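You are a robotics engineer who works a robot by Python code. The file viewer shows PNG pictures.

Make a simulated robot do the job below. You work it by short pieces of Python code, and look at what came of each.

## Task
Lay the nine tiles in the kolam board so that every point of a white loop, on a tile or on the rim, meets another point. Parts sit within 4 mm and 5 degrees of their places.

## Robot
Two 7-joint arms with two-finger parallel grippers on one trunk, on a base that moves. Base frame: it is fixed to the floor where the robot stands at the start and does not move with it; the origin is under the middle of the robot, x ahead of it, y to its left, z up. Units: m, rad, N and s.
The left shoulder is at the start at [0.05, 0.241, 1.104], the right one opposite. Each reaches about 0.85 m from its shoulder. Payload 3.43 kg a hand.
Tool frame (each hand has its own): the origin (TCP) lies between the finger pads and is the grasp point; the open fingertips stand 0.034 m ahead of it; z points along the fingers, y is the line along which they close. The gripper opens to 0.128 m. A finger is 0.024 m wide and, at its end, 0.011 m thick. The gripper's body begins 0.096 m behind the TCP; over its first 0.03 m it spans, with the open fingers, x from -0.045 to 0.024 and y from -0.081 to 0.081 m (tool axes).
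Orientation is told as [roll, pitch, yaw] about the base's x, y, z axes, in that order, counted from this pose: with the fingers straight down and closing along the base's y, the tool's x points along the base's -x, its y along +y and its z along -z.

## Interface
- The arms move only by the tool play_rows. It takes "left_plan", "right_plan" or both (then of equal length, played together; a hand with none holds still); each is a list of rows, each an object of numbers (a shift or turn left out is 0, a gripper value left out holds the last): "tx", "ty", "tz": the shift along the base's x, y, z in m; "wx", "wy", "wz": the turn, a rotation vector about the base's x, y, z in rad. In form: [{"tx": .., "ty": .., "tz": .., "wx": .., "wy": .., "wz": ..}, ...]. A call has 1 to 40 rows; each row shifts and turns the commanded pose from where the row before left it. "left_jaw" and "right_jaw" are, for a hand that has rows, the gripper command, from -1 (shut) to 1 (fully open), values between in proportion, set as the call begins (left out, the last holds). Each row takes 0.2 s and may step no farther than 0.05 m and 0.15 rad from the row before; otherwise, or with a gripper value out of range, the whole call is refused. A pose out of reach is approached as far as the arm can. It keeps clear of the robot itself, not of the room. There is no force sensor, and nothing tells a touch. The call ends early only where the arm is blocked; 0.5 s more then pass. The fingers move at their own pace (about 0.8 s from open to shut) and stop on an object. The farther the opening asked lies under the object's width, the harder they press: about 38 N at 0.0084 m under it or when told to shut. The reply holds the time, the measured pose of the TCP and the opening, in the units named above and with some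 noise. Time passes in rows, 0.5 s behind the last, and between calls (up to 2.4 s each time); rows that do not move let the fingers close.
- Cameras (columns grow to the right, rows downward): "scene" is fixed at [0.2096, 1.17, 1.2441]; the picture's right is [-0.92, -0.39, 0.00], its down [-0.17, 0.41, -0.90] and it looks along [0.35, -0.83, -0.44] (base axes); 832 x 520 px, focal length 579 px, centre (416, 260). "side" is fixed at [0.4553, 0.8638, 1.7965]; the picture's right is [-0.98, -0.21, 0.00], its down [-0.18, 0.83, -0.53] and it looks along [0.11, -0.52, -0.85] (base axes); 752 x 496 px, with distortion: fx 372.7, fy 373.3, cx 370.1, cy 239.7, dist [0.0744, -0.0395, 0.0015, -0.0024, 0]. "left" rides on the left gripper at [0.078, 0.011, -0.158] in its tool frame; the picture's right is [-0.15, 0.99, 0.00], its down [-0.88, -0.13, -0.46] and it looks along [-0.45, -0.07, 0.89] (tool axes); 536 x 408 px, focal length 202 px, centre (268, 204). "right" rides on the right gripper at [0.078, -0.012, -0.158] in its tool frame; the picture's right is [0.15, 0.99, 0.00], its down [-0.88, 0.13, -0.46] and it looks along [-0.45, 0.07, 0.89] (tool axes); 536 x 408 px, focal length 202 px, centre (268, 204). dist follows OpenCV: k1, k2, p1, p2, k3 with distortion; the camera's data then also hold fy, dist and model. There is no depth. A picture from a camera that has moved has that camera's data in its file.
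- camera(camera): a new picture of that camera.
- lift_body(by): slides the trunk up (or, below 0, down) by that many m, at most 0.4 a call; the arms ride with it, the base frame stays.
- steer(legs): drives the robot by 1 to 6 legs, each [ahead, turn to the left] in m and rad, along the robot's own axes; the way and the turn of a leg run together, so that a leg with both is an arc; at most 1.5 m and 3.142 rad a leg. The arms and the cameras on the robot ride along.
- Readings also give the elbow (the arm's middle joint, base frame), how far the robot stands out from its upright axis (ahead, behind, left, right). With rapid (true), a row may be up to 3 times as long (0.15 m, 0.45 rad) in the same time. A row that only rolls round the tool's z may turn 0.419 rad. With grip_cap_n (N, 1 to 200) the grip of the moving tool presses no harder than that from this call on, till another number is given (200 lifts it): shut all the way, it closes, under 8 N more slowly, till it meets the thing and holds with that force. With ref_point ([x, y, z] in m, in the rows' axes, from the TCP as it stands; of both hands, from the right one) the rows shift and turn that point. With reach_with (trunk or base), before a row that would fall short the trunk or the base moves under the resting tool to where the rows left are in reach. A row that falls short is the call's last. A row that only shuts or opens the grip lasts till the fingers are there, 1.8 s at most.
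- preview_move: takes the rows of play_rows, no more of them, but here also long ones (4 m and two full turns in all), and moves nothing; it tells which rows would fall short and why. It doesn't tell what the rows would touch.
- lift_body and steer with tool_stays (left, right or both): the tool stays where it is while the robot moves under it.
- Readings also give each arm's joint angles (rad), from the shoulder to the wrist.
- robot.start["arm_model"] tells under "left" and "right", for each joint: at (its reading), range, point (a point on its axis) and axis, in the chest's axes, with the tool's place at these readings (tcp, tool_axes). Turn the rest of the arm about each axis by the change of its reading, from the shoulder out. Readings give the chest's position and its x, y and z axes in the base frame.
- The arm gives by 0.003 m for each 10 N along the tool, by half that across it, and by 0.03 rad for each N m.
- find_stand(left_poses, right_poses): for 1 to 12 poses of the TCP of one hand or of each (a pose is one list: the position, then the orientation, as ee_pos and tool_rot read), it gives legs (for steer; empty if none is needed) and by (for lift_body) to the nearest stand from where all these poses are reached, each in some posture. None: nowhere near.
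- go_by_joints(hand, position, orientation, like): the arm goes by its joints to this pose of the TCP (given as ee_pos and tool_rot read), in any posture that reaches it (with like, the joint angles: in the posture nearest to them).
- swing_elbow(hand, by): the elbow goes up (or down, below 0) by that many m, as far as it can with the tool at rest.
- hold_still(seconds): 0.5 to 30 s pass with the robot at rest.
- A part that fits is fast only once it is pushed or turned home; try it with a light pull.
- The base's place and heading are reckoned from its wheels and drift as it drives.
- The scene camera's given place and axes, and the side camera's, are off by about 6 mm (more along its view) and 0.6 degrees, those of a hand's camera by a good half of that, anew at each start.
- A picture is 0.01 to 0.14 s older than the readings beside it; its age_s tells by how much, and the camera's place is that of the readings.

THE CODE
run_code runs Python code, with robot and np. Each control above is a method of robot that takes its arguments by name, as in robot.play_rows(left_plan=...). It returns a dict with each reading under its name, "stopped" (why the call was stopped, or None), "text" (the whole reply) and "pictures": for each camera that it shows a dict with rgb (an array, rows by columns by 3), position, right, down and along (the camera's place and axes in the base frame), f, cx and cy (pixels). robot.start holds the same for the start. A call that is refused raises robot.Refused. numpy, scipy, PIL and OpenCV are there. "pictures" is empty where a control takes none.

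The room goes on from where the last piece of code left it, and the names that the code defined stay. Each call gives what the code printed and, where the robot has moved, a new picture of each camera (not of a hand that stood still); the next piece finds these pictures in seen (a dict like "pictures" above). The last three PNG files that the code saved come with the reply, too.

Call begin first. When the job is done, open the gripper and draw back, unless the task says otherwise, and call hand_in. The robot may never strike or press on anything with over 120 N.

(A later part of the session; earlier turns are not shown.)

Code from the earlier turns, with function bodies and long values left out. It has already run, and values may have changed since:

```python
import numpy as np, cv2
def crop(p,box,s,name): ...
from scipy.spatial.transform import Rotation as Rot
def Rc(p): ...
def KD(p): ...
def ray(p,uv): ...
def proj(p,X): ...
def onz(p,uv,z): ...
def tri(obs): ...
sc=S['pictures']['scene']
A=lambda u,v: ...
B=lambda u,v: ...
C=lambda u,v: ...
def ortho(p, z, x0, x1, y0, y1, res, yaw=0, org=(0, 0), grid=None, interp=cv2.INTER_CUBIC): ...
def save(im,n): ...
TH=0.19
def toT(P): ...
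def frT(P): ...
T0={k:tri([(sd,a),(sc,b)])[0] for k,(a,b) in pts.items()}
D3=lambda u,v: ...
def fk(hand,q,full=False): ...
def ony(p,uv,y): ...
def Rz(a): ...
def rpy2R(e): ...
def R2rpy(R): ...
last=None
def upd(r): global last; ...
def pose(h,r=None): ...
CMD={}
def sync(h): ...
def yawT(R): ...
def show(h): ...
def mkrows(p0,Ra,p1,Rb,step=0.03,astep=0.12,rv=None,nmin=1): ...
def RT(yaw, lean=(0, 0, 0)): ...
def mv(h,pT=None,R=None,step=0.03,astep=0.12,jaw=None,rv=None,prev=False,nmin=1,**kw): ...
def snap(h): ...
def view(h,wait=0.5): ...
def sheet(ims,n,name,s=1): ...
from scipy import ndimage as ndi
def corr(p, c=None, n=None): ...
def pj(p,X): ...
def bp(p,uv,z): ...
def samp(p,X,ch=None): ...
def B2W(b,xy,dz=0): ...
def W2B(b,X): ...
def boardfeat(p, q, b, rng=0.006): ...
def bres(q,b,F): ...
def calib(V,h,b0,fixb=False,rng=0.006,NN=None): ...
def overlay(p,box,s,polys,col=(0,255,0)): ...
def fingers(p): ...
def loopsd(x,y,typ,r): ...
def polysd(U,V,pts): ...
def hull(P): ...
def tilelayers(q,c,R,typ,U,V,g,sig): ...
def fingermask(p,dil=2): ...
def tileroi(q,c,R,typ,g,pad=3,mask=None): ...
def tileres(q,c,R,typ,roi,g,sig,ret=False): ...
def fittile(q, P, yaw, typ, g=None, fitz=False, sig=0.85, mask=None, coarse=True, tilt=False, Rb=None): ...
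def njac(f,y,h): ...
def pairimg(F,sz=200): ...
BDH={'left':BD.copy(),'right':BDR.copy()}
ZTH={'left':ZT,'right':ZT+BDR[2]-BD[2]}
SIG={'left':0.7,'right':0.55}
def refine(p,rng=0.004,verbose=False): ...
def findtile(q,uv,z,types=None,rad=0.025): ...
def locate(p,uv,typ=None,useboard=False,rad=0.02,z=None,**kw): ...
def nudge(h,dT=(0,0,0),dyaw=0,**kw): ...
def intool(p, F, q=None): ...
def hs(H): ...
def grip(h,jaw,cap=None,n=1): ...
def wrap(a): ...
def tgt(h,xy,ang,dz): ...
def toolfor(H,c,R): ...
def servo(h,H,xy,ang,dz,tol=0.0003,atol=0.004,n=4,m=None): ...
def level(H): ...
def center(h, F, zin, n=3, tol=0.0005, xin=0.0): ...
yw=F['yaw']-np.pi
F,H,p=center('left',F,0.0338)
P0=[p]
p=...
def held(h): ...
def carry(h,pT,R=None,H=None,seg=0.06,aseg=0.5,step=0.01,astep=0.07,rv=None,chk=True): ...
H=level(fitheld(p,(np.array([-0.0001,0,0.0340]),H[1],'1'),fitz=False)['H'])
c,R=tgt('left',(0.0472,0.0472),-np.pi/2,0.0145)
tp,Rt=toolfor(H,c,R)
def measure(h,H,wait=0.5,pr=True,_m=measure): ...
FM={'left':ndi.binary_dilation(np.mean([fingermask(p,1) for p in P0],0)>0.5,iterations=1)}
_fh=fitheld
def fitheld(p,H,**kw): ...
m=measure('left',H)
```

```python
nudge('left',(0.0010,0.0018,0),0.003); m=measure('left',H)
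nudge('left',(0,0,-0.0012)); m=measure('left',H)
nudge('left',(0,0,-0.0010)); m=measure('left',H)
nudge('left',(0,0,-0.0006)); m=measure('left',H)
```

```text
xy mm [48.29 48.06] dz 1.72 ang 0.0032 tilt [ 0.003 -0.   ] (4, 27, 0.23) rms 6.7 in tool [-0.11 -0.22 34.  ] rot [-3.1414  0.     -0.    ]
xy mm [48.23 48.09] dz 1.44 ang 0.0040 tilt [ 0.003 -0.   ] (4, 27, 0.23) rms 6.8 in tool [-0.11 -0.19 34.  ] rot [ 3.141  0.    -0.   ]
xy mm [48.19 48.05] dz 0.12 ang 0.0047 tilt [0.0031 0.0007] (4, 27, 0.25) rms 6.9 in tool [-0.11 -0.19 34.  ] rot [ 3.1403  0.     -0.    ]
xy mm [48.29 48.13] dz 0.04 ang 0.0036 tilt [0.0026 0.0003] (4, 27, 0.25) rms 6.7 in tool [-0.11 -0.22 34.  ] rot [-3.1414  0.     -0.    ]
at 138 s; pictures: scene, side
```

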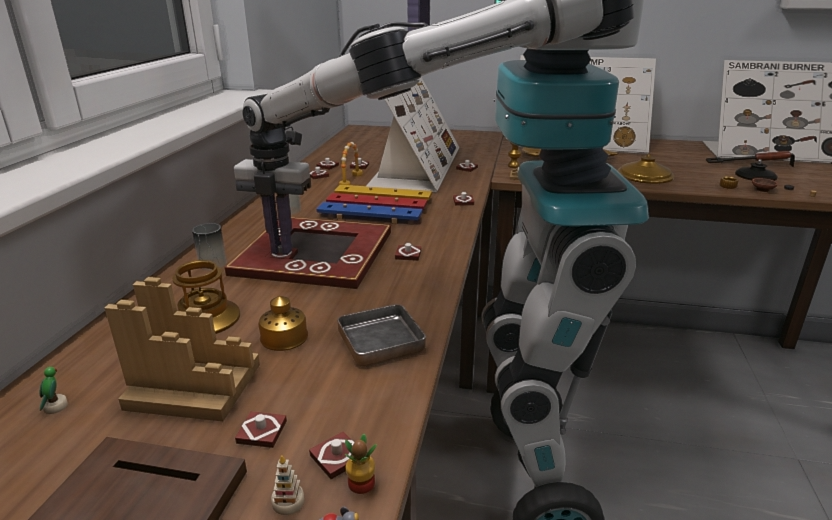

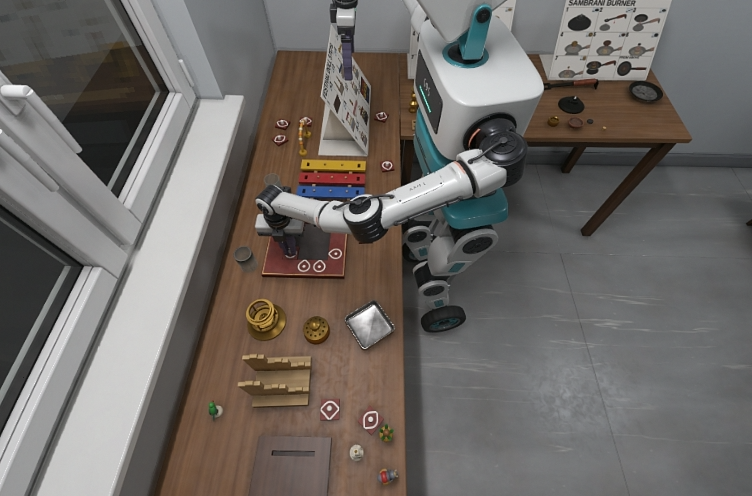

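```python
JW=lambda w:2*w/0.128-1
PLACED={}
def checkboard(h,cells=None,p=None):
    p=p or view(h); q,n,info=refine(p); b=BDH[h]; out=[]
    for k,(xy,ang,typ) in PLACED.items():
        if cells and k not in cells: continue
        try:
            F=fittile(q,B2W(b,np.array(xy))[0],ang+b[3],typ,sig=SIG[h],coarse=False)
            print(k,typ,np.round(W2B(b,F['c'])*1e3,2),'ang %.4f rms %.1f'%(wrap(F['yaw']-b[3]-ang),F['rms']))
        except Exception as e: print(k,'no fit',e)
    im=ortho(q,b[2],-0.13,0.13,-0.13,0.13,0.0003,yaw=TH+b[3],org=frT(b[:3])[:2]); save((255*(im/255.)**.75).astype('u1'),'board.png'); print(info,np.round(n*1e3,1))
    return p
def release(h,up=0.05):
    grip(h,JW(0.024)); upd(robot.hold_still(seconds=0.5)); print('w',last[h+'_grip_width']); assert last[h+'_grip_width']>0.018
    nudge(h,(0,0,0.018),step=0.006); nudge(h,(0,0,up-0.018),step=0.02,jaw=JW(0.036))
release('left'); PLACED[(0,0)]=((0.048,0.048),-np.pi/2,'1'); p=checkboard('left')
```

```text
w 0.0242
(0, 0) 1 [48.54 48.02] ang 0.0037 rms 6.0
(5, 29, 0.25) [ 0.7 -0.5  0.2 -0.  -0.8 -1.6]
at 142 s; pictures: scene, left, side, board.png
```

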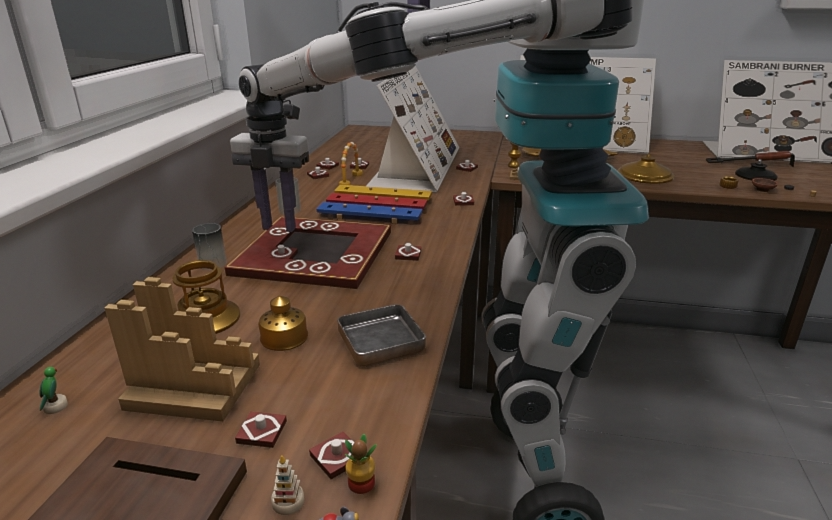

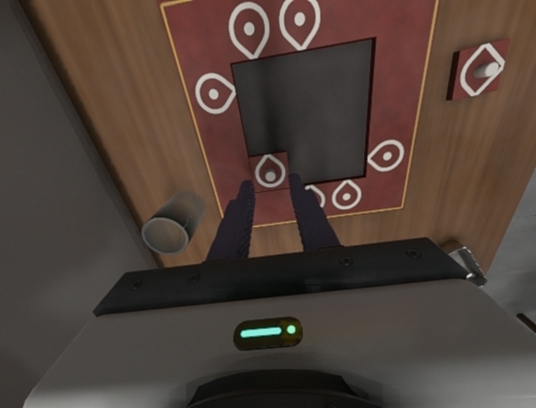

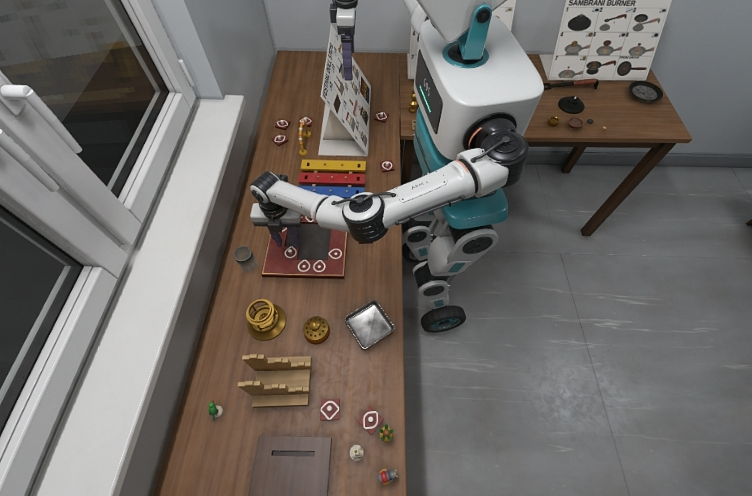

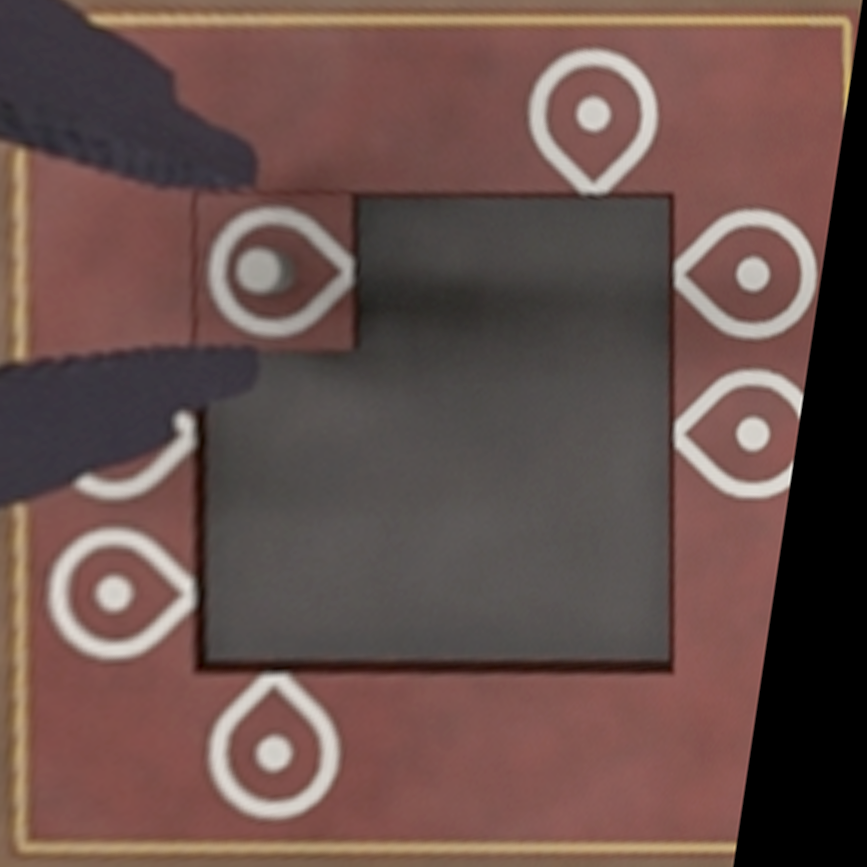

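```python
mv('left',[0.85,0.16,0.95]); mv('left',[0.66,0.42,1.0],RT(0.3))
def armpts(h,r=None):
    r=r or last; tcp,Rt,P,Ax=fk(h,r[h+'_joint angles'],True)
    Rch=np.array(r['chest axes']).T; o=np.array(r['chest position'])
    return np.array([toT(o+Rch@x) for x in [*P[[1,3,5]],tcp]])
print(armpts('right'))
mv('right',[0.93,-0.39,1.10],RT(-0.2),prev=True)
mv('right',[0.84,-0.35,1.10],RT(0),jaw=1); VF=[view('right')]
mv('right',[0.95,-0.40,1.09],RT(-0.2)); VF.append(view('right')); show('right'); print(armpts('right'))
mv('right',[0.95,-0.36,1.09],RT(-1.57)); VF.append(view('right')); show('right')
sheet([ortho(corr(p),ZTH['right'],0.7,1.2,-0.6,-0.15,0.001,yaw=TH,grid=0.1)[:500,:450] for p in VF],3,'a.png')
for k in('T5','T6','T7'):
    for p in VF[1:]: F=locate(p,toT(T0[k])[:2])
save(VF[0]['rgb'],'b.png'); save(VF[1]['rgb'],'c.png')
```

```text
[[ 0.4484 -0.2806  1.2203]
 [ 0.5611 -0.5692  1.242 ]
 [ 0.6998 -0.3287  1.3576]
 [ 0.7003 -0.3286  1.1216]]
every row is in reach
right T [ 0.9503 -0.3992  1.0904] rp [-0.    -0.004] yawT -0.196 w 0.1279 q [1.74, 1.019, -1.48, 1.206, -1.574, 1.817, -2.55] el [ 0.6738 -0.4957  1.2529] chestz 1.2205
[[ 0.4485 -0.2806  1.2205]
 [ 0.6732 -0.4926  1.2525]
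 [ 0.949  -0.3988  1.327 ]
 [ 0.9503 -0.3989  1.091 ]]
right T [ 0.9529 -0.358   1.0908] rp [-0.002 -0.003] yawT -1.565 w 0.1279 q [1.747, 0.949, -1.494, 1.227, -1.55, 1.815, -1.089] el [ 0.6858 -0.476   1.253 ] chestz 1.2185
tile [('I', 0.97), ('1', 0.86), ('3', 0.86)] [ 0.9938 -0.3636  0.7492] yaw 0.7370 rms 6.6
tile [('I', 0.97), ('1', 0.88), ('3', 0.87)] [ 0.9933 -0.3622  0.7492] yaw 0.7347 rms 5.9
tile [('I', 0.97), ('1', 0.87), ('3', 0.86)] [ 0.9962 -0.4518  0.7492] yaw 2.8455 rms 5.5
tile [('I', 0.95), ('1', 0.86), ('3', 0.86)] [ 0.9954 -0.4503  0.7492] yaw 2.8493 rms 5.0
tile [('4', 0.97), ('3', 0.87), ('L', 0.78)] [ 0.9049 -0.4693  0.7492] yaw 0.0370 rms 5.7
tile [('4', 0.94), ('3', 0.86), ('L', 0.78)] [ 0.9039 -0.4677  0.7492] yaw 0.0330 rms 5.7
at 153 s; pictures: scene, right, left, side, a.png, b.png, c.png
```

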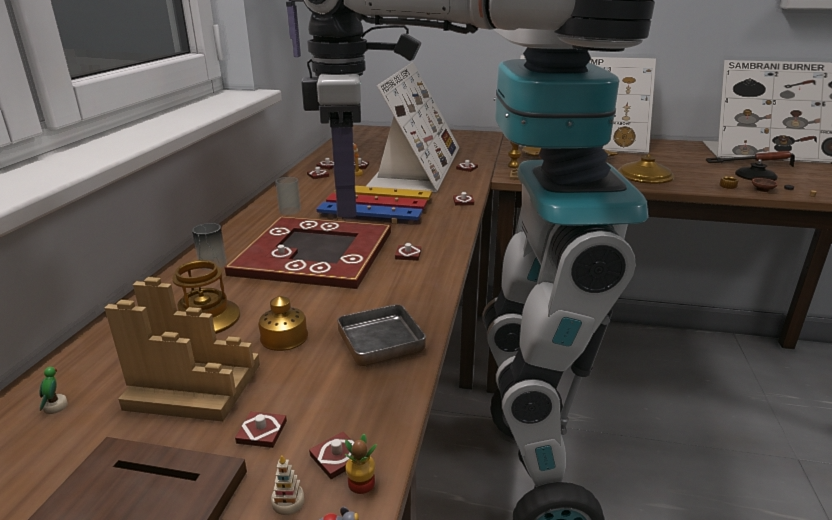

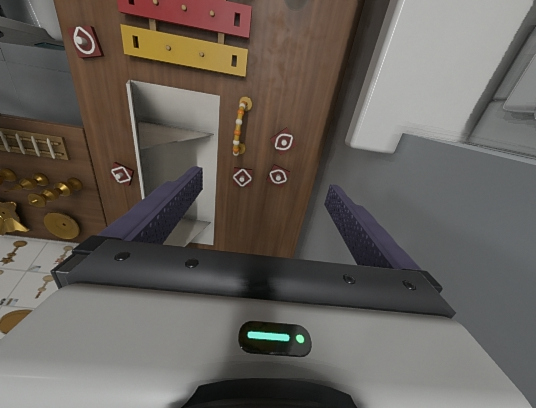

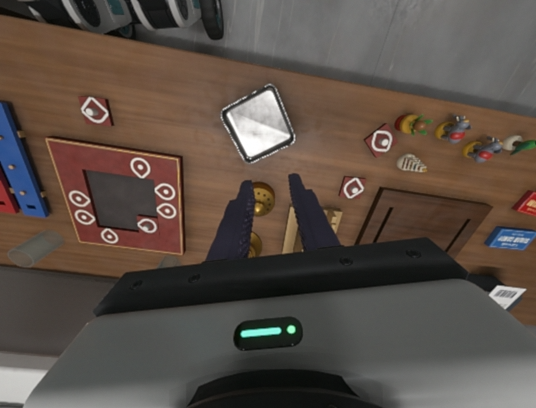

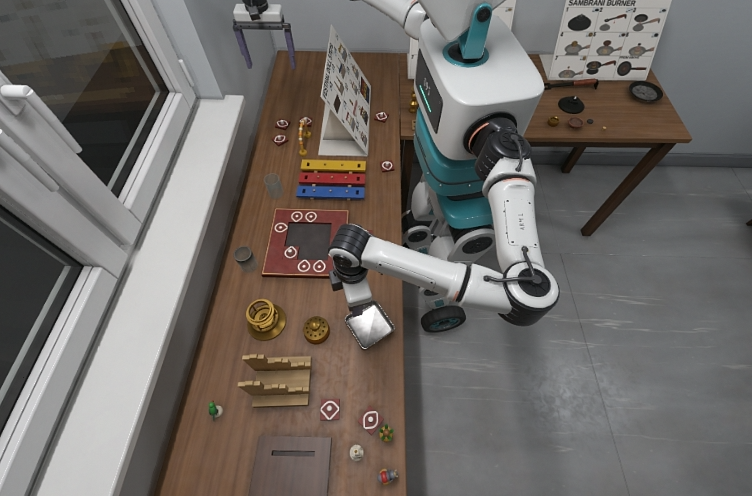

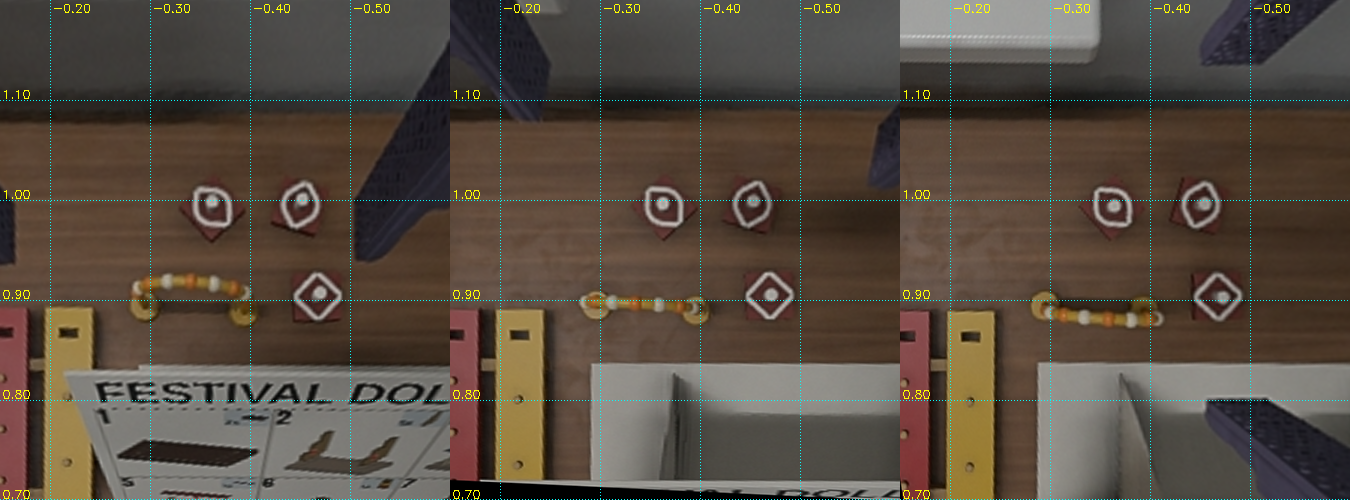

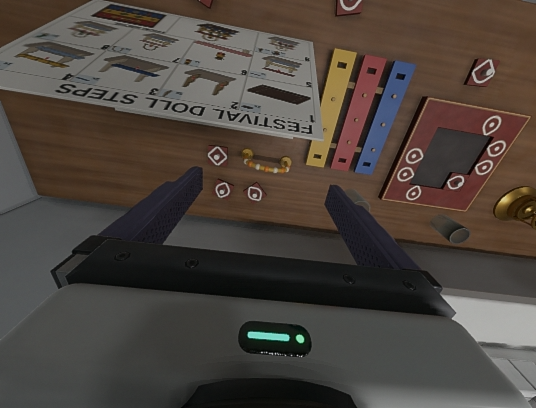

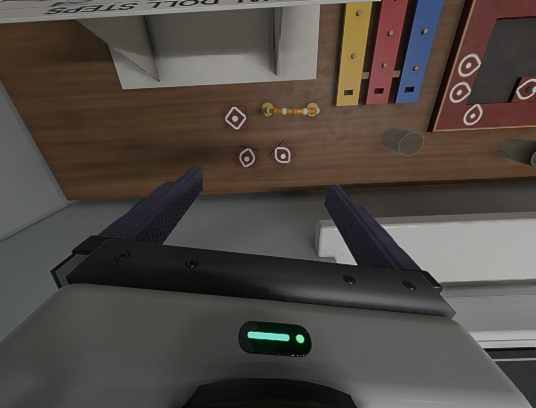

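```python
q0,q1,q2=[corr(p) for p in VF]
for n,obs in {'poster top corner':[(q0,(323,138)),(q2,(126,81))],'poster tc2':[(q0,(323,138)),(sc,(377,85))],'sill':[(q1,(318,228)),(q2,(351,146))],'sill2':[(sc,(280,91)),(q2,(351,146))],'sillwall':[(sc,(224,89)),(q2,(404,134))],'arch':[(q0,(266,170)),(q1,(290,112)),(q2,(238,122))],'glass1':[(q1,(408,143)),(sc,(286.5,180))]}.items():
    X,e=tri(obs); print(n,toT(X),np.round(e,4))
def leanR(yaw,a): return RT(yaw)@Rot.from_rotvec([0,a,0]).as_matrix()
print(toT(leanR(0,-0.1)[:,2]))
def prevpath(h,wps):
    p0,Ra=CMD[h]; rows=[]
    for pT,R in wps:
        p1=frT(np.array(pT,float)); rows+=mkrows(p0,Ra,p1,R,0.05,0.3); p0,Ra=p1,R
    print(len(rows),robot.preview_move(**{h+'_plan':rows})['text'])
for a in(0,-0.06,-0.12):
    print(a); prevpath('right',[([0.97,-0.41,1.05],leanR(-0.1,a)),([0.996,-0.451,0.783],leanR(-0.1,a))])
    prevpath('right',[([0.97,-0.38,1.05],leanR(-0.1,a)),([0.994,-0.363,0.783],leanR(-0.1,a))])
prevpath('right',[([0.95,-0.46,1.05],RT(-1.57)),([0.905,-0.469,0.783],RT(-1.57))])
```

```text
poster top corner [ 0.7929 -0.2863  1.0002] [0.0009 0.0009]
poster tc2 [ 0.8038 -0.2846  1.0022] [0.0111 0.0111]
sill [ 1.065  -0.3188  0.9662] [0.0011 0.0011]
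sill2 [ 1.0719 -0.3144  0.972 ] [0.0102 0.0102]
sillwall [ 1.1778 -0.2786  0.9627] [0.0417 0.0417]
arch [ 0.8955 -0.3406  0.8149] [0.0066 0.0104 0.0137]
glass1 [ 0.9773 -0.0957  0.8104] [0.0106 0.0106]
[ 0.0998  0.     -0.995 ]
0
11 right hand would fall short: row 11 (row 11: joint 7 at its end (1 is at the shoulder); short by 0.022 m and 0.0 rad; another posture of the arm reaches the last pose; with reach_with the robot looks for a place from which the rows are in reach)
11 every row is in reach
-0.06
11 every row is in reach
11 every row is in reach
-0.12
11 every row is in reach
11 every row is in reach
9 every row is in reach
at 153 s; pictures: scene, side
```

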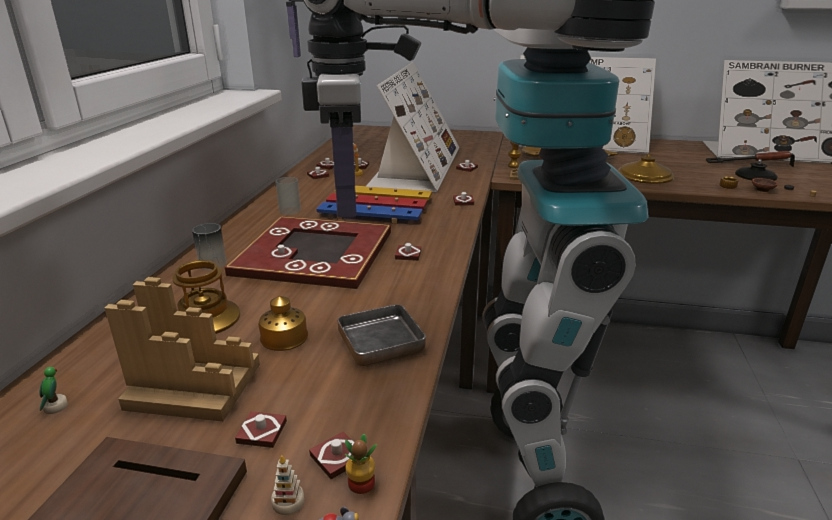

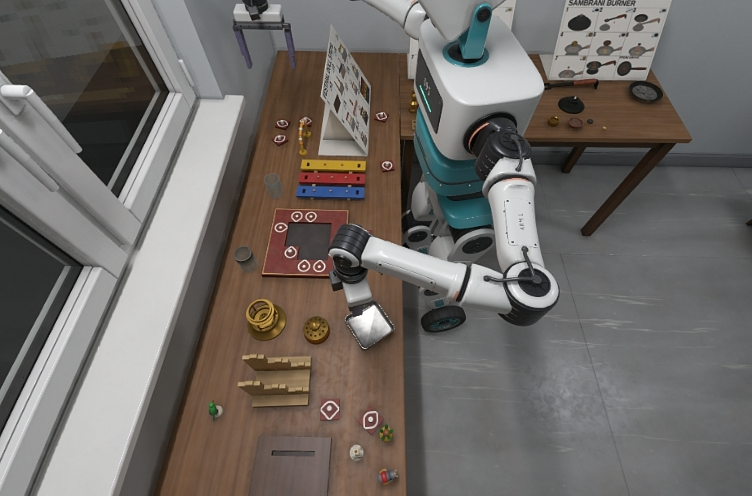

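```python
def clear(h='right'):
    P=armpts(h); pts=np.concatenate([np.linspace(P[i],P[i+1],20) for i in range(3)])
    a=np.array([0.648,0.742]);b=np.array([0.797,1.003]); e=b-a
    t=np.clip(((pts[:,[0,2]]-a)@e)/(e@e),0,1); d=np.linalg.norm(pts[:,[0,2]]-(a+t[:,None]*e),axis=1)
    dv=np.maximum(0,np.maximum(pts[:,1]+0.283,-0.71-pts[:,1])); d=np.hypot(d,dv)
    print('  tcp',P[3],'elbow',P[1],'poster dist upper/fore/hand',np.round([d[:20].min(),d[20:40].min(),d[40:].min()],3),'q',last[h+'_joint angles']); return d[:40].min()
mv('right',[0.965,-0.385,1.05],RT(-1.65),jaw=JW(0.036)); clear()
for z in(0.98,0.92,0.87):
    mv('right',[0.965,-0.385,z],step=0.02)
    if clear()<0.085: break
crop(robot.camera(camera='scene')['pictures']['scene'],(230,0,530,220),4,'a.png')
crop(robot.camera(camera='side')['pictures']['side'],(200,0,420,200),5,'b.png')
```

```text
pos err 0.004263412847666396 t: 154.1
left_ee_pos: [0.5671, 0.5356, 0.9989]
left_tool_rot: [-0.002, -0.002, 0.489]
left_grip_width: 0.0365
left_joint angles: [1.693, 1.365, -1.655, 1.915, -1.536, 1.593, -2.501]
left_elbow: [0.2685, 0.5631, 1.2251]
right_ee_pos: [1.0237, -0.1932, 1.0498]
right_tool_rot: [-0.002, 0.001, -1.456]
right_grip_width: 0.0363
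right_joint angles: [1.672, 0.962, -1.51, 1.148, -1.576, 1.728, -1.101]
right_elbow: [0.7671, -0.3404, 1.2382]
right joints allow a turn about the tool's z of: [4.014, -1.745]
trunk travel left (down, up): [-0.39, 0.012]
robot x, y, heading: [0.3561, 0.008, 0.399]
stands out: [0.607, 0.28, 0.602, 0.544]
chest position: [0.3554, 0.0123, 1.2185]
chest axes: [[0.9226, 0.3857, -0.0001], [-0.3857, 0.9226, 0.0], [0.0001, 0.0001, 1.0]]
  tcp [ 0.9686 -0.3842  1.0494] elbow [ 0.6877 -0.4792  1.2393] poster dist upper/fore/hand [0.26  0.251 0.178] q [1.672, 0.962, -1.51, 1.148, -1.576, 1.728, -1.101]
  tcp [ 0.9674 -0.382   0.9793] elbow [ 0.6848 -0.4836  1.2133] poster dist upper/fore/hand [0.238 0.211 0.17 ] q [1.538, 0.981, -1.527, 1.187, -1.593, 1.581, -1.086]
  tcp [ 0.9674 -0.3855  0.9204] elbow [ 0.6855 -0.4815  1.1916] poster dist upper/fore/hand [0.219 0.173 0.171] q [1.428, 0.97, -1.543, 1.157, -1.607, 1.459, -1.101]
  tcp [ 0.9653 -0.3828  0.8685] elbow [ 0.6879 -0.473   1.1745] poster dist upper/fore/hand [0.203 0.14  0.169] q [1.368, 0.934, -1.609, 1.105, -1.587, 1.34, -1.115]
at 157 s; pictures: scene, right, side, a.png, b.png
```

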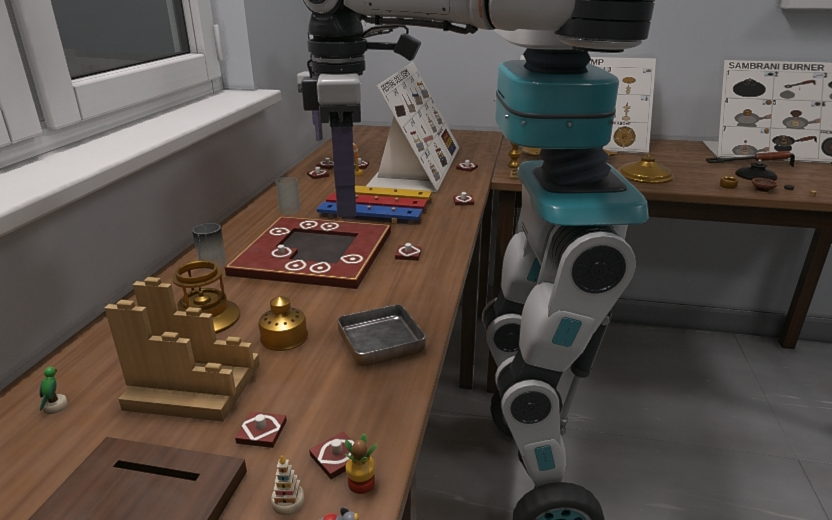

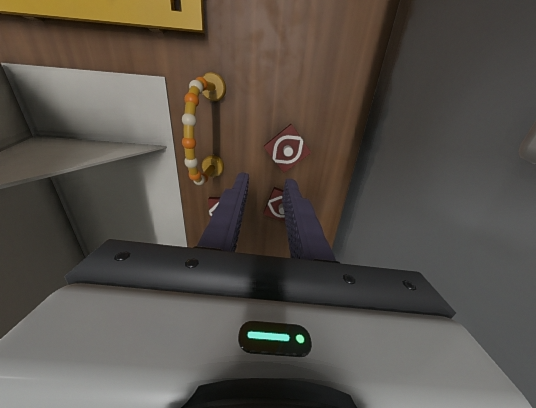

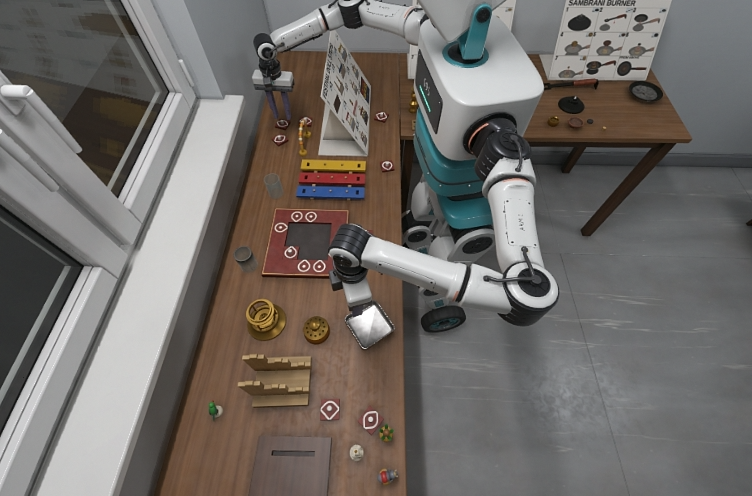

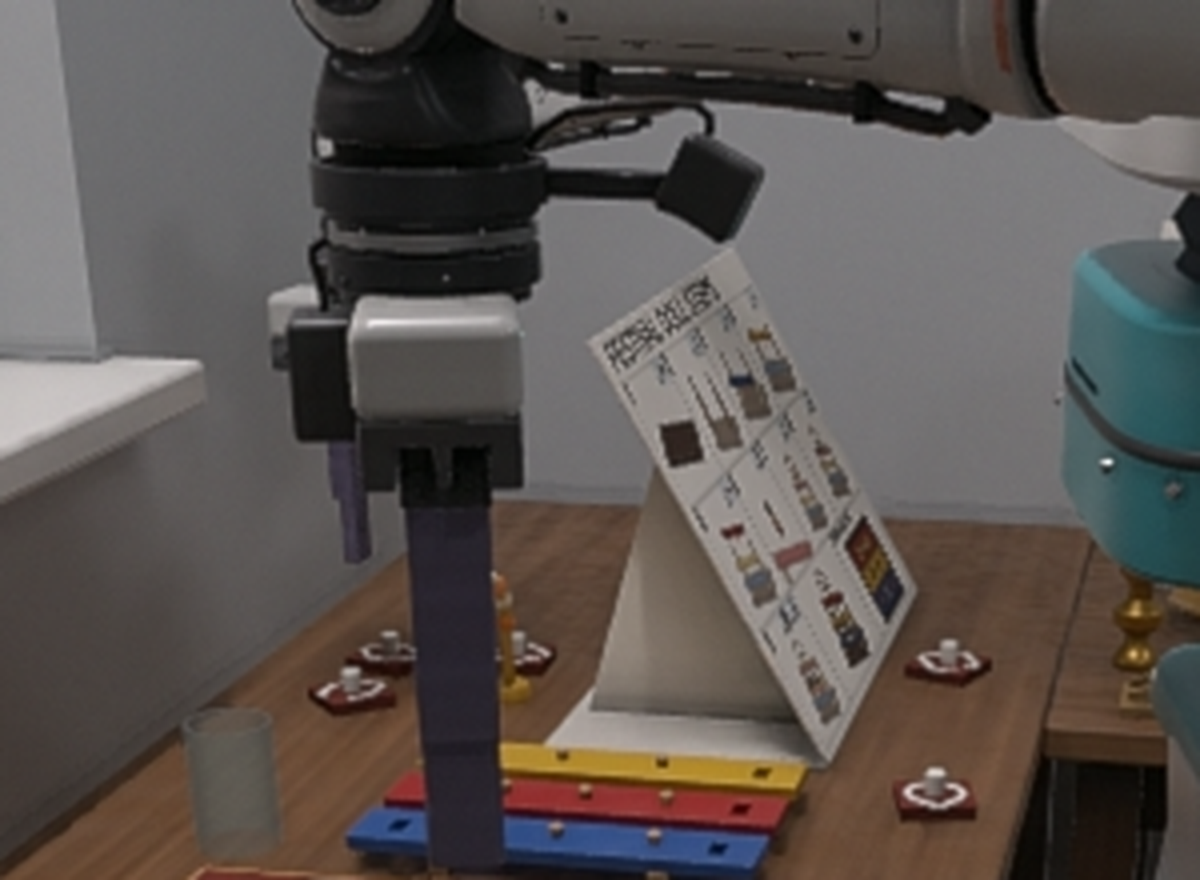

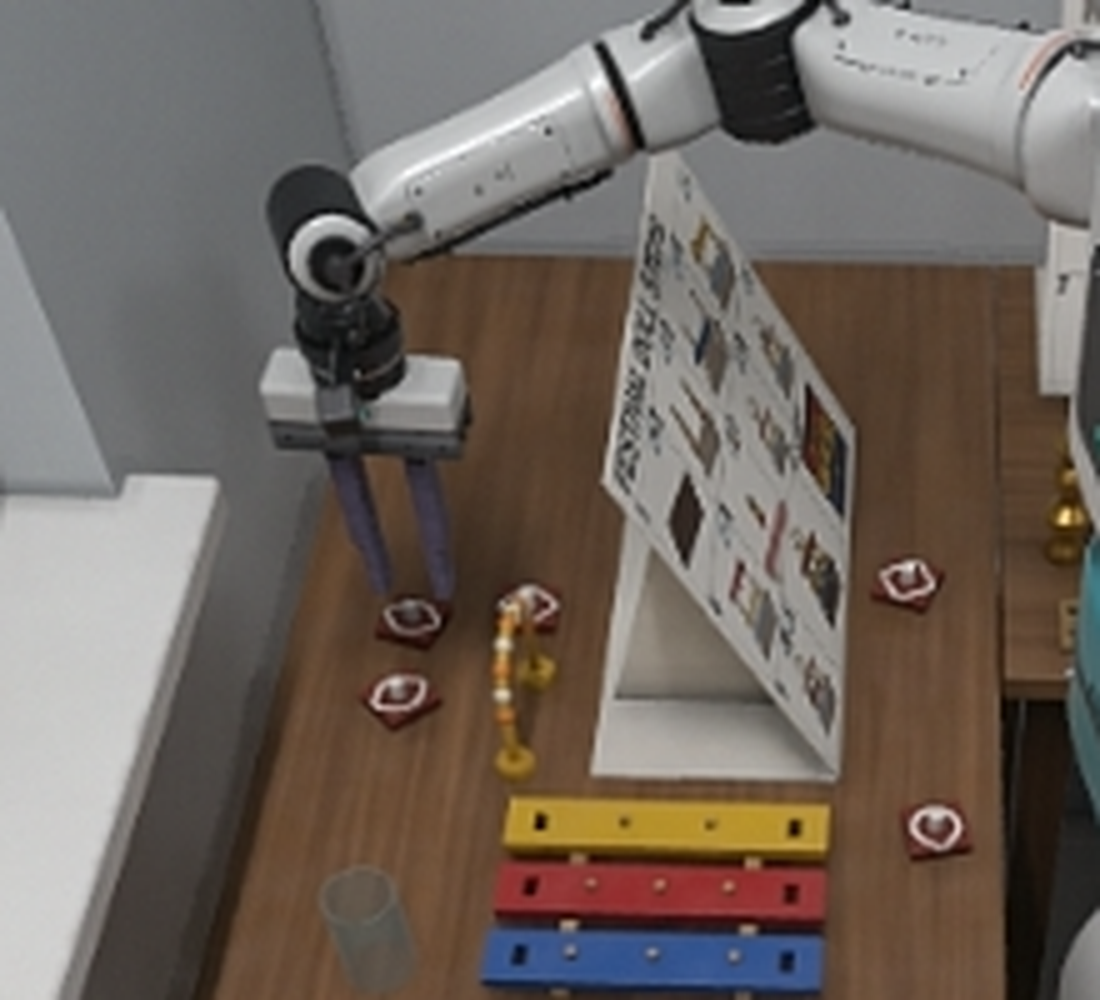

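```python
mv('left',[0.50,0.52,1.0],RT(0.6))
mv('right',[0.975,-0.375,0.83],step=0.015); clear()
p=view('right'); F=locate(p,(0.994,-0.363),'I')
mv('right',[F['T'][0],F['T'][1],0.815],step=0.008); clear()
mv('right',[F['T'][0],F['T'][1],0.795],step=0.008); clear()
F,H,p=center('right',F,0.039); clear()
def touch(h,F,nmax=10):
    hist=[]
    for i in range(nmax):
        nudge(h,(0,0,-0.001)); p=view(h); F=fittile(corr(p),F['c'],F['yaw'],F['typ'],sig=SIG[h],fitz=True,coarse=False)
        H=(*intool(p,F),F['typ']); print('%.4f'%toT(CMD[h][0])[2],hs(H),'rms %.1f'%F['rms']); hist.append(H[0][2])
        if len(hist)>2 and hist[-3]-hist[-1]<0.0005: break
    return F,H,p
F,H,p=touch('right',F); clear(); save(pairimg(F,300),'a.png')
crop(robot.camera(camera='scene')['pictures']['scene'],(230,0,530,220),4,'b.png')
```

```text
tcp [ 0.9777 -0.3737  0.8311] elbow [ 0.7019 -0.4516  1.1564] poster dist upper/fore/hand [0.18  0.117 0.181] q [1.299, 0.843, -1.609, 0.974, -1.583, 1.272, -1.154]
tile [('I', 0.93)] [ 0.9945 -0.3613  0.7492] yaw 0.7416 rms 7.6
  tcp [ 0.9971 -0.36    0.8166] elbow [ 0.7178 -0.4198  1.145 ] poster dist upper/fore/hand [0.163 0.11  0.201] q [1.278, 0.724, -1.6, 0.794, -1.569, 1.26, -1.216]
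  tcp [ 0.997  -0.3619  0.7954] elbow [ 0.7192 -0.4104  1.1338] poster dist upper/fore/hand [0.152 0.096 0.201] q [1.239, 0.688, -1.597, 0.723, -1.562, 1.225, -1.253]
in tool [-1.68 -2.95 47.42] rot [-2.385   0.0005 -0.002 ] rms 8.2
in tool [-0.49  0.71 38.58] rot [-2.3837  0.0017 -0.003 ] rms 8.5
in tool [ 0.12 -0.47 38.68] rot [-2.3836  0.0012 -0.0018] rms 9.4
  tcp [ 0.9948 -0.3637  0.787 ] elbow [ 0.7182 -0.4101  1.1299] poster dist upper/fore/hand [0.149 0.09  0.198] q [1.223, 0.686, -1.597, 0.716, -1.562, 1.208, -1.258]
0.7860 in tool [ 0.6   0.53 37.52] rot [-2.3835 -0.0005 -0.0019] rms 9.1
0.7850 in tool [-0.4   0.83 36.36] rot [-2.3849  0.0005 -0.0035] rms 8.7
0.7840 in tool [-0.54  0.09 36.  ] rot [-2.3871  0.0006 -0.0025] rms 8.5
0.7830 in tool [-0.55  0.08 36.01] rot [-2.3874  0.0006 -0.0016] rms 7.9
  tcp [ 0.9942 -0.3626  0.7844] elbow [ 0.7179 -0.4089  1.1286] poster dist upper/fore/hand [0.148 0.088 0.198] q [1.218, 0.682, -1.597, 0.712, -1.562, 1.203, -1.258]
at 170 s; pictures: scene, right, left, side, a.png, b.png
```

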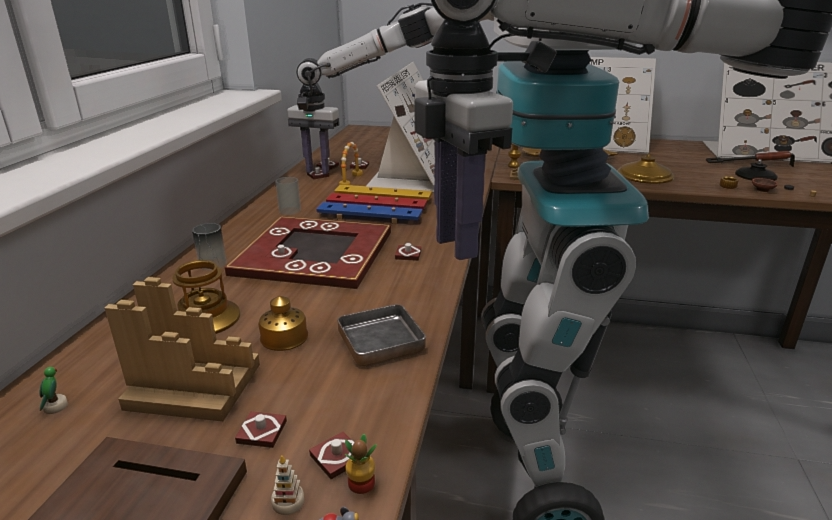

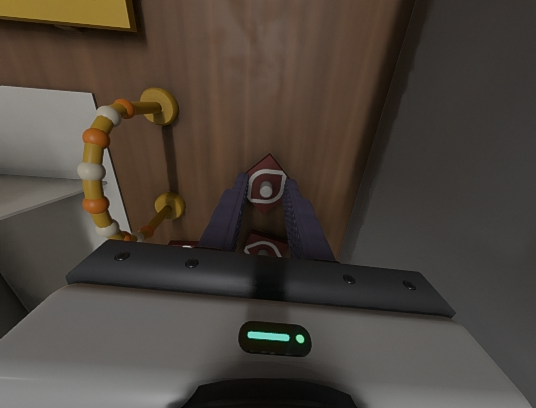

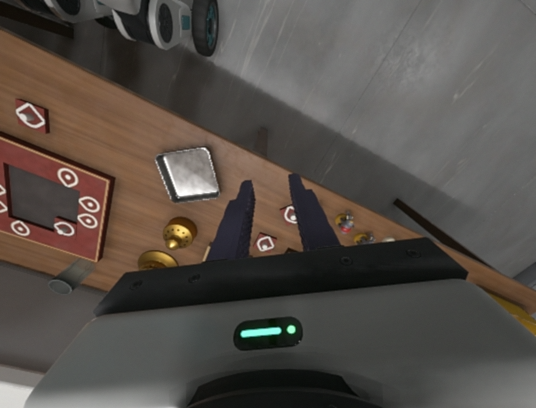

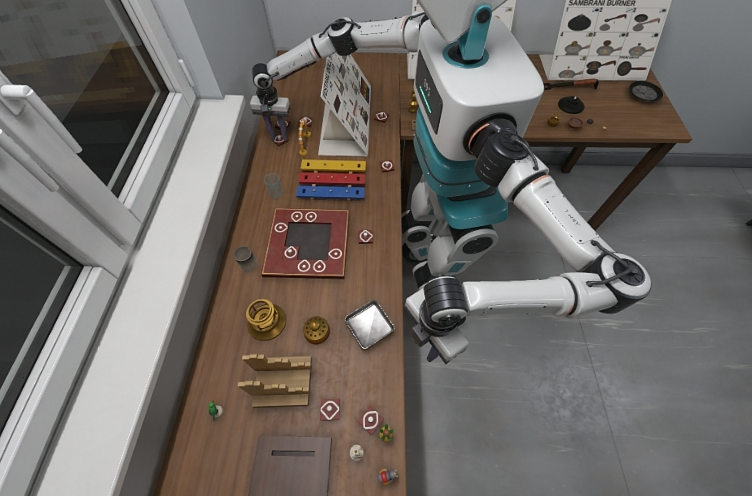

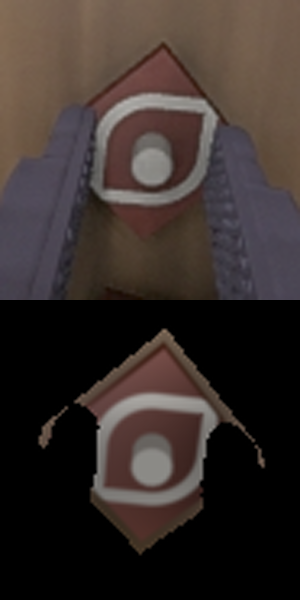

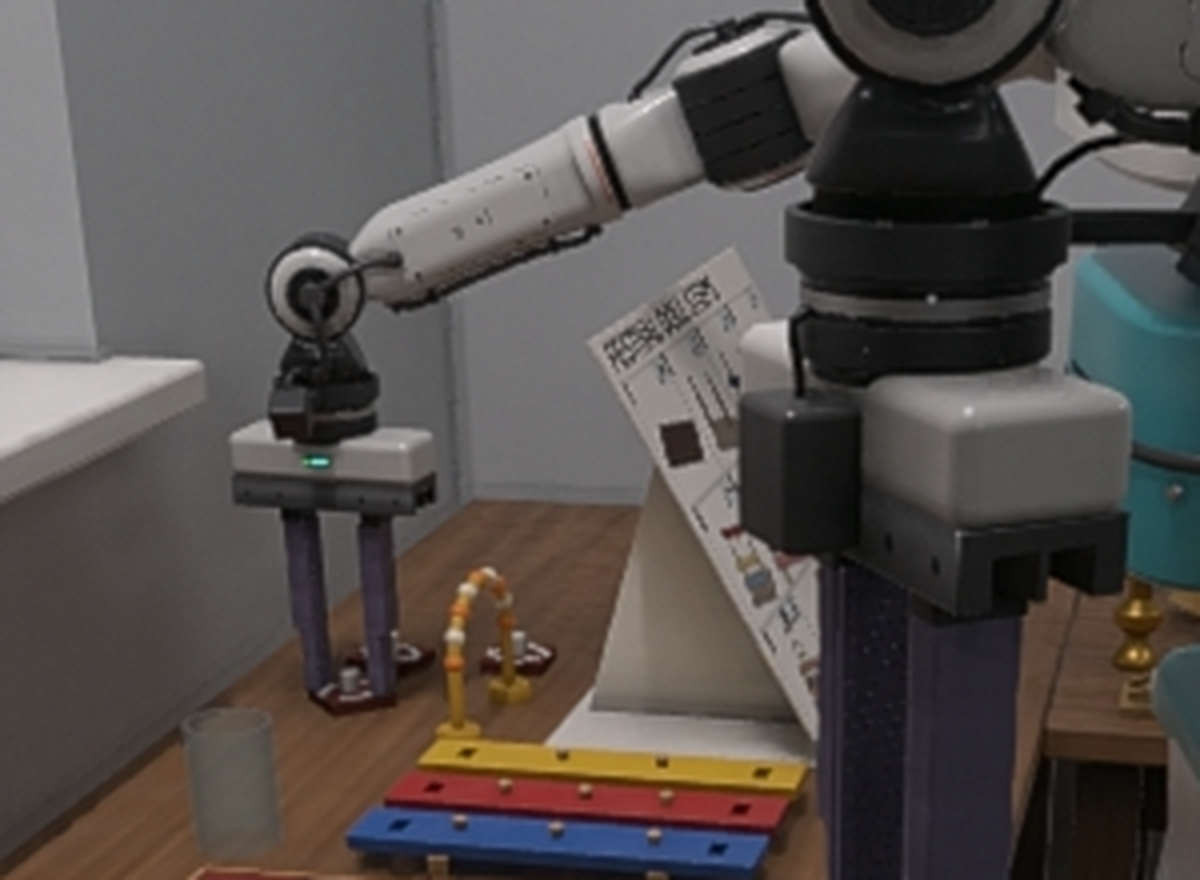

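```python
ZIN={'left':0.0338,'right':0.0368}
nudge('right',(0,0,0.0025))
F,H,p=center('right',F,ZIN['right'],tol=0.0006)
grip('right',-1,20); p=view('right'); P1=[p]; print(p['w'],hs(fitheld(p,H)['H']))
nudge('right',(0,0,0.004))
for i in range(4):
    p=view('right',1.5); P1.append(p); Fh=fitheld(p,H); print(last['t'],p['w'],hs(Fh['H']))
sheet([(255*(cv2.resize(p['rgb'][150:220,232:302],None,fx=4,fy=4,interpolation=cv2.INTER_CUBIC)/255.)**.6).astype('u1') for p in P1],5,'a.png')
FM['right']=ndi.binary_dilation(np.mean([fingermask(p,1) for p in P1],0)>0.5,iterations=1)
Fh=fitheld(p,H,fitz=False); save(pairimg(Fh,300),'b.png'); print(hs(Fh['H']))
```

```text
in tool [-0.5   0.07 37.01] rot [-2.3863  0.0009 -0.0024] rms 8.6
0.0114 in tool [-0.9   0.13 37.98] rot [-2.3919  0.0009 -0.0024]
pos err 0.004728355653564723 t: 173.5
left_ee_pos: [0.3934, 0.6038, 1.0008]
left_tool_rot: [0.0, 0.004, 0.789]
left_grip_width: 0.0365
left_joint angles: [1.719, 1.913, -1.607, 2.011, -1.571, 1.688, -2.651]
left_elbow: [0.1135, 0.4987, 1.2013]
right_ee_pos: [1.0464, -0.1662, 0.7891]
right_tool_rot: [-0.002, 0.001, -1.458]
right_grip_width: 0.0114
right_joint angles: [1.227, 0.691, -1.597, 0.73, -1.566, 1.211, -1.248]
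right_elbow: [0.7845, -0.2676, 1.1294]
right joints allow a turn about the tool's z of: [4.189, -1.745]
trunk travel left (down, up): [-0.39, 0.012]
robot x, y, heading: [0.3561, 0.008, 0.399]
stands out: [0.637, 0.28, 0.6, 0.483]
chest position: [0.3549, 0.0115, 1.2164]
chest axes: [[0.9226, 0.3857, 0.0001], [-0.3857, 0.9226, 0.0], [0.0, -0.0001, 1.0]]
175.0 0.0114 in tool [-0.89  0.14 37.94] rot [-2.3922  0.0009 -0.0024]
176.5 0.0114 in tool [-0.89  0.14 37.91] rot [-2.3925  0.0009 -0.0024]
178.0 0.0114 in tool [-0.92  0.15 38.06] rot [-2.3923  0.0009 -0.0024]
179.5 0.0114 in tool [-0.89  0.14 37.95] rot [-2.3922  0.0009 -0.0024]
in tool [-0.61  0.08 37.01] rot [-2.3927  0.0009 -0.0024]
at 180 s; pictures: scene, right, side, a.png, b.png
```

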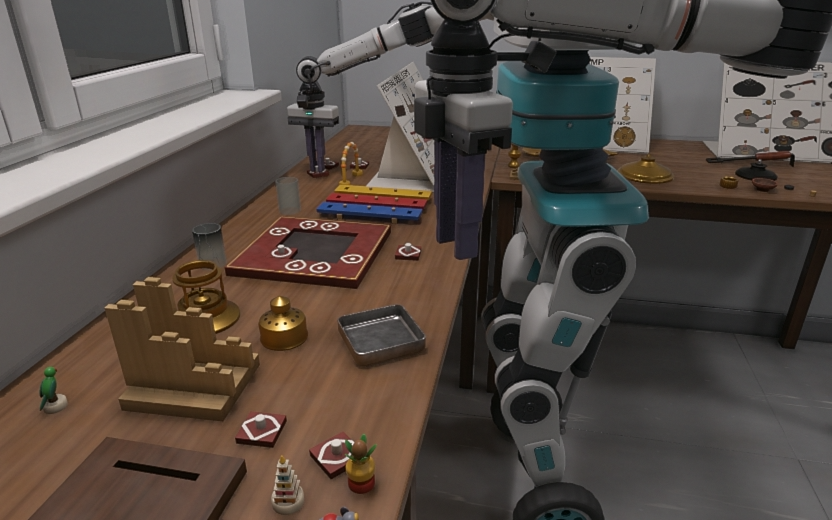

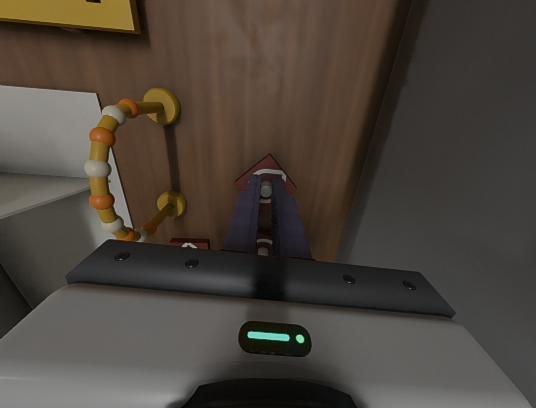

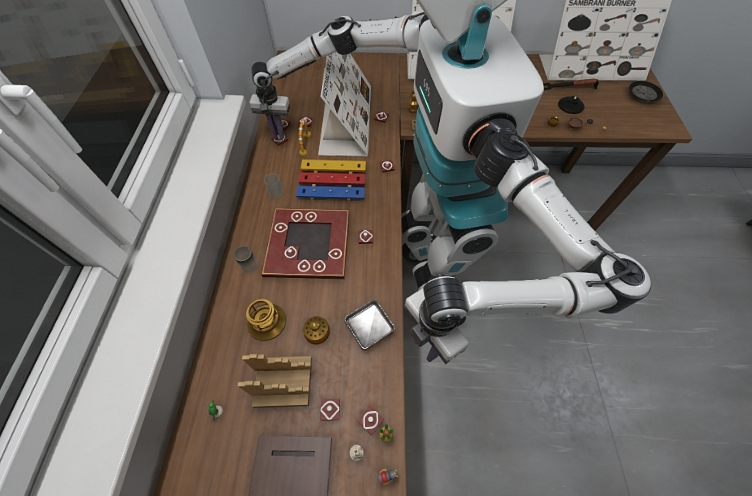

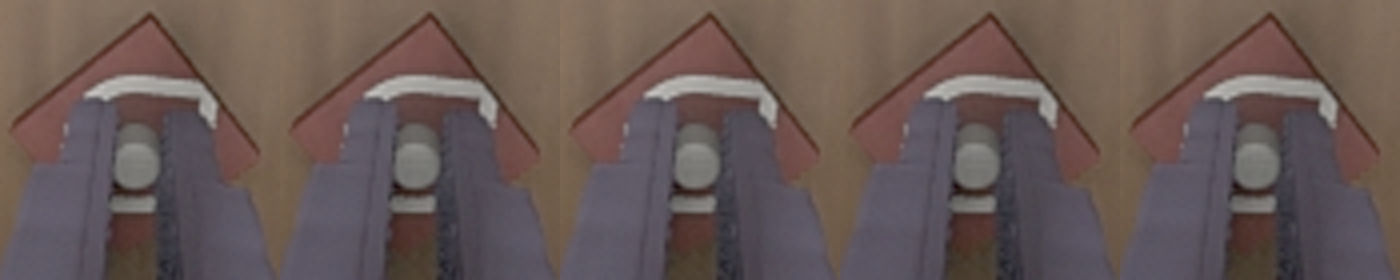

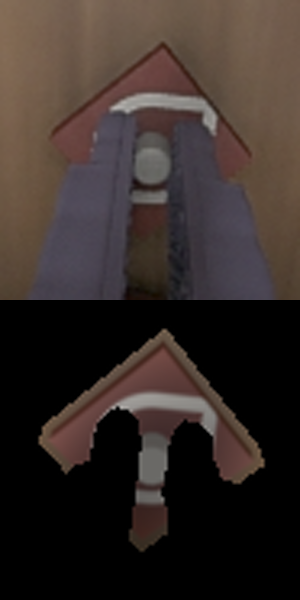

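```python
def mv(h,pT=None,R=None,step=0.03,astep=0.12,jaw=None,rv=None,prev=False,nmin=1,**kw):
    p0,Ra=CMD[h]
    p1=p0 if pT is None else frT(np.array(pT,float)); Rb=Ra if R is None else R
    rows=mkrows(p0,Ra,p1,Rb,step,astep,rv,nmin)
    if prev:
        r=robot.preview_move(**{h+'_plan':rows}); print(r['text']); return r
    if jaw is not None: kw[h+'_jaw']=jaw
    for i in range(0,len(rows),40):
        r=upd(robot.play_rows(**{h+'_plan':rows[i:i+40]},**kw))
        if r['stopped']: sync(h); raise RuntimeError('stopped')
    CMD[h]=(p1,Rb)
    e=np.linalg.norm(pose(h)[0]-p1)
    if e>0.007: print(r['text']); raise RuntimeError('pos err %.4f'%e)
    return r
H=level(Fh['H'])
carry('right',[0.985,-0.363,0.805],H=H); carry('right',[0.955,-0.36,0.812],H=H); clear()
carry('right',[0.955,-0.23,0.82],H=H); clear()
carry('right',[0.875,-0.16,0.83],RT(-1.3),H=H); clear()
c,R=tgt('right',(-0.047,0),np.pi/2,0.025); tp,Rt=toolfor(H,c,R); print(toT(tp),yawT(Rt))
carry('right',[0.81,-0.03,0.828],RT(-1.0),H=H); clear()
carry('right',toT(tp),Rt,H=H); clear()
m=measure('right',H); save(pairimg(m['F'],300),'a.png')
```

```text
0.0114 in tool [-0.91  0.14 38.  ] rot [-2.3928  0.     -0.    ] rms 7.0
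   0.0114 in tool [-0.95  0.19 38.1 ] rot [-2.3921  0.     -0.    ] rms 6.7
  tcp [ 0.9568 -0.3607  0.812 ] elbow [ 0.6931 -0.4619  1.1505] poster dist upper/fore/hand [0.18 0.1  0.16] q [1.26, 0.881, -1.618, 1.1, -1.621, 1.227, -1.056]
   0.0114 in tool [-0.95  0.17 38.1 ] rot [-2.3909  0.     -0.    ] rms 6.7
   0.0114 in tool [-0.96  0.18 38.13] rot [-2.391  0.    -0.   ] rms 7.0
   0.0114 in tool [-0.9   0.17 37.97] rot [-2.3917  0.     -0.    ] rms 7.3
  tcp [ 0.9576 -0.2287  0.8201] elbow [ 0.7271 -0.3999  1.1444] poster dist upper/fore/hand [0.158 0.107 0.17 ] q [1.292, 0.654, -1.62, 1.133, -1.681, 1.281, -0.791]
   0.0114 in tool [-0.89  0.09 37.85] rot [-2.3894  0.     -0.    ] rms 8.1
   0.0114 in tool [-0.89  0.14 38.  ] rot [-2.3929  0.     -0.    ] rms 8.4
  tcp [ 0.8791 -0.1589  0.8296] elbow [ 0.7272 -0.4035  1.1508] poster dist upper/fore/hand [0.163 0.102 0.149] q [1.328, 0.672, -1.688, 1.515, -1.754, 1.297, -0.759]
[0.7854 0.1134 0.8193] -0.8263157991901227
   0.0114 in tool [-1.03  0.18 38.52] rot [-2.388  0.    -0.   ] rms 10.1
   0.0114 in tool [-1.05  0.16 38.61] rot [-2.3919  0.     -0.    ] rms 9.4
   0.0114 in tool [-0.97  0.26 38.14] rot [-2.3944  0.     -0.    ] rms 11.0
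  tcp [ 0.8121 -0.0296  0.8291] elbow [ 0.7484 -0.3134  1.1377] poster dist upper/fore/hand [0.143 0.128 0.255] q [1.318, 0.37, -1.705, 1.539, -1.806, 1.346, -0.726]
   0.0114 in tool [-1.16  0.2  38.69] rot [-2.3868  0.     -0.    ] rms 12.4
   0.0114 in tool [-0.97  0.2  38.11] rot [-2.3921  0.     -0.    ] rms 9.4
   0.0114 in tool [-0.9   0.15 37.96] rot [-2.3902  0.     -0.    ] rms 6.3
  tcp [0.7886 0.1147 0.8201] elbow [ 0.7259 -0.1712  1.1249] poster dist upper/fore/hand [0.18  0.18  0.398] q [1.283, -0.099, -1.696, 1.073, -1.778, 1.353, -0.901]
xy mm [-44.77   0.09] dz 25.06 ang 0.0027 tilt [ 0.0011 -0.0012] (3, 35, 0.14) rms 6.9 in tool [-0.61  0.08 37.01] rot [-2.3907  0.     -0.    ]
at 198 s; pictures: scene, right, side, a.png
```

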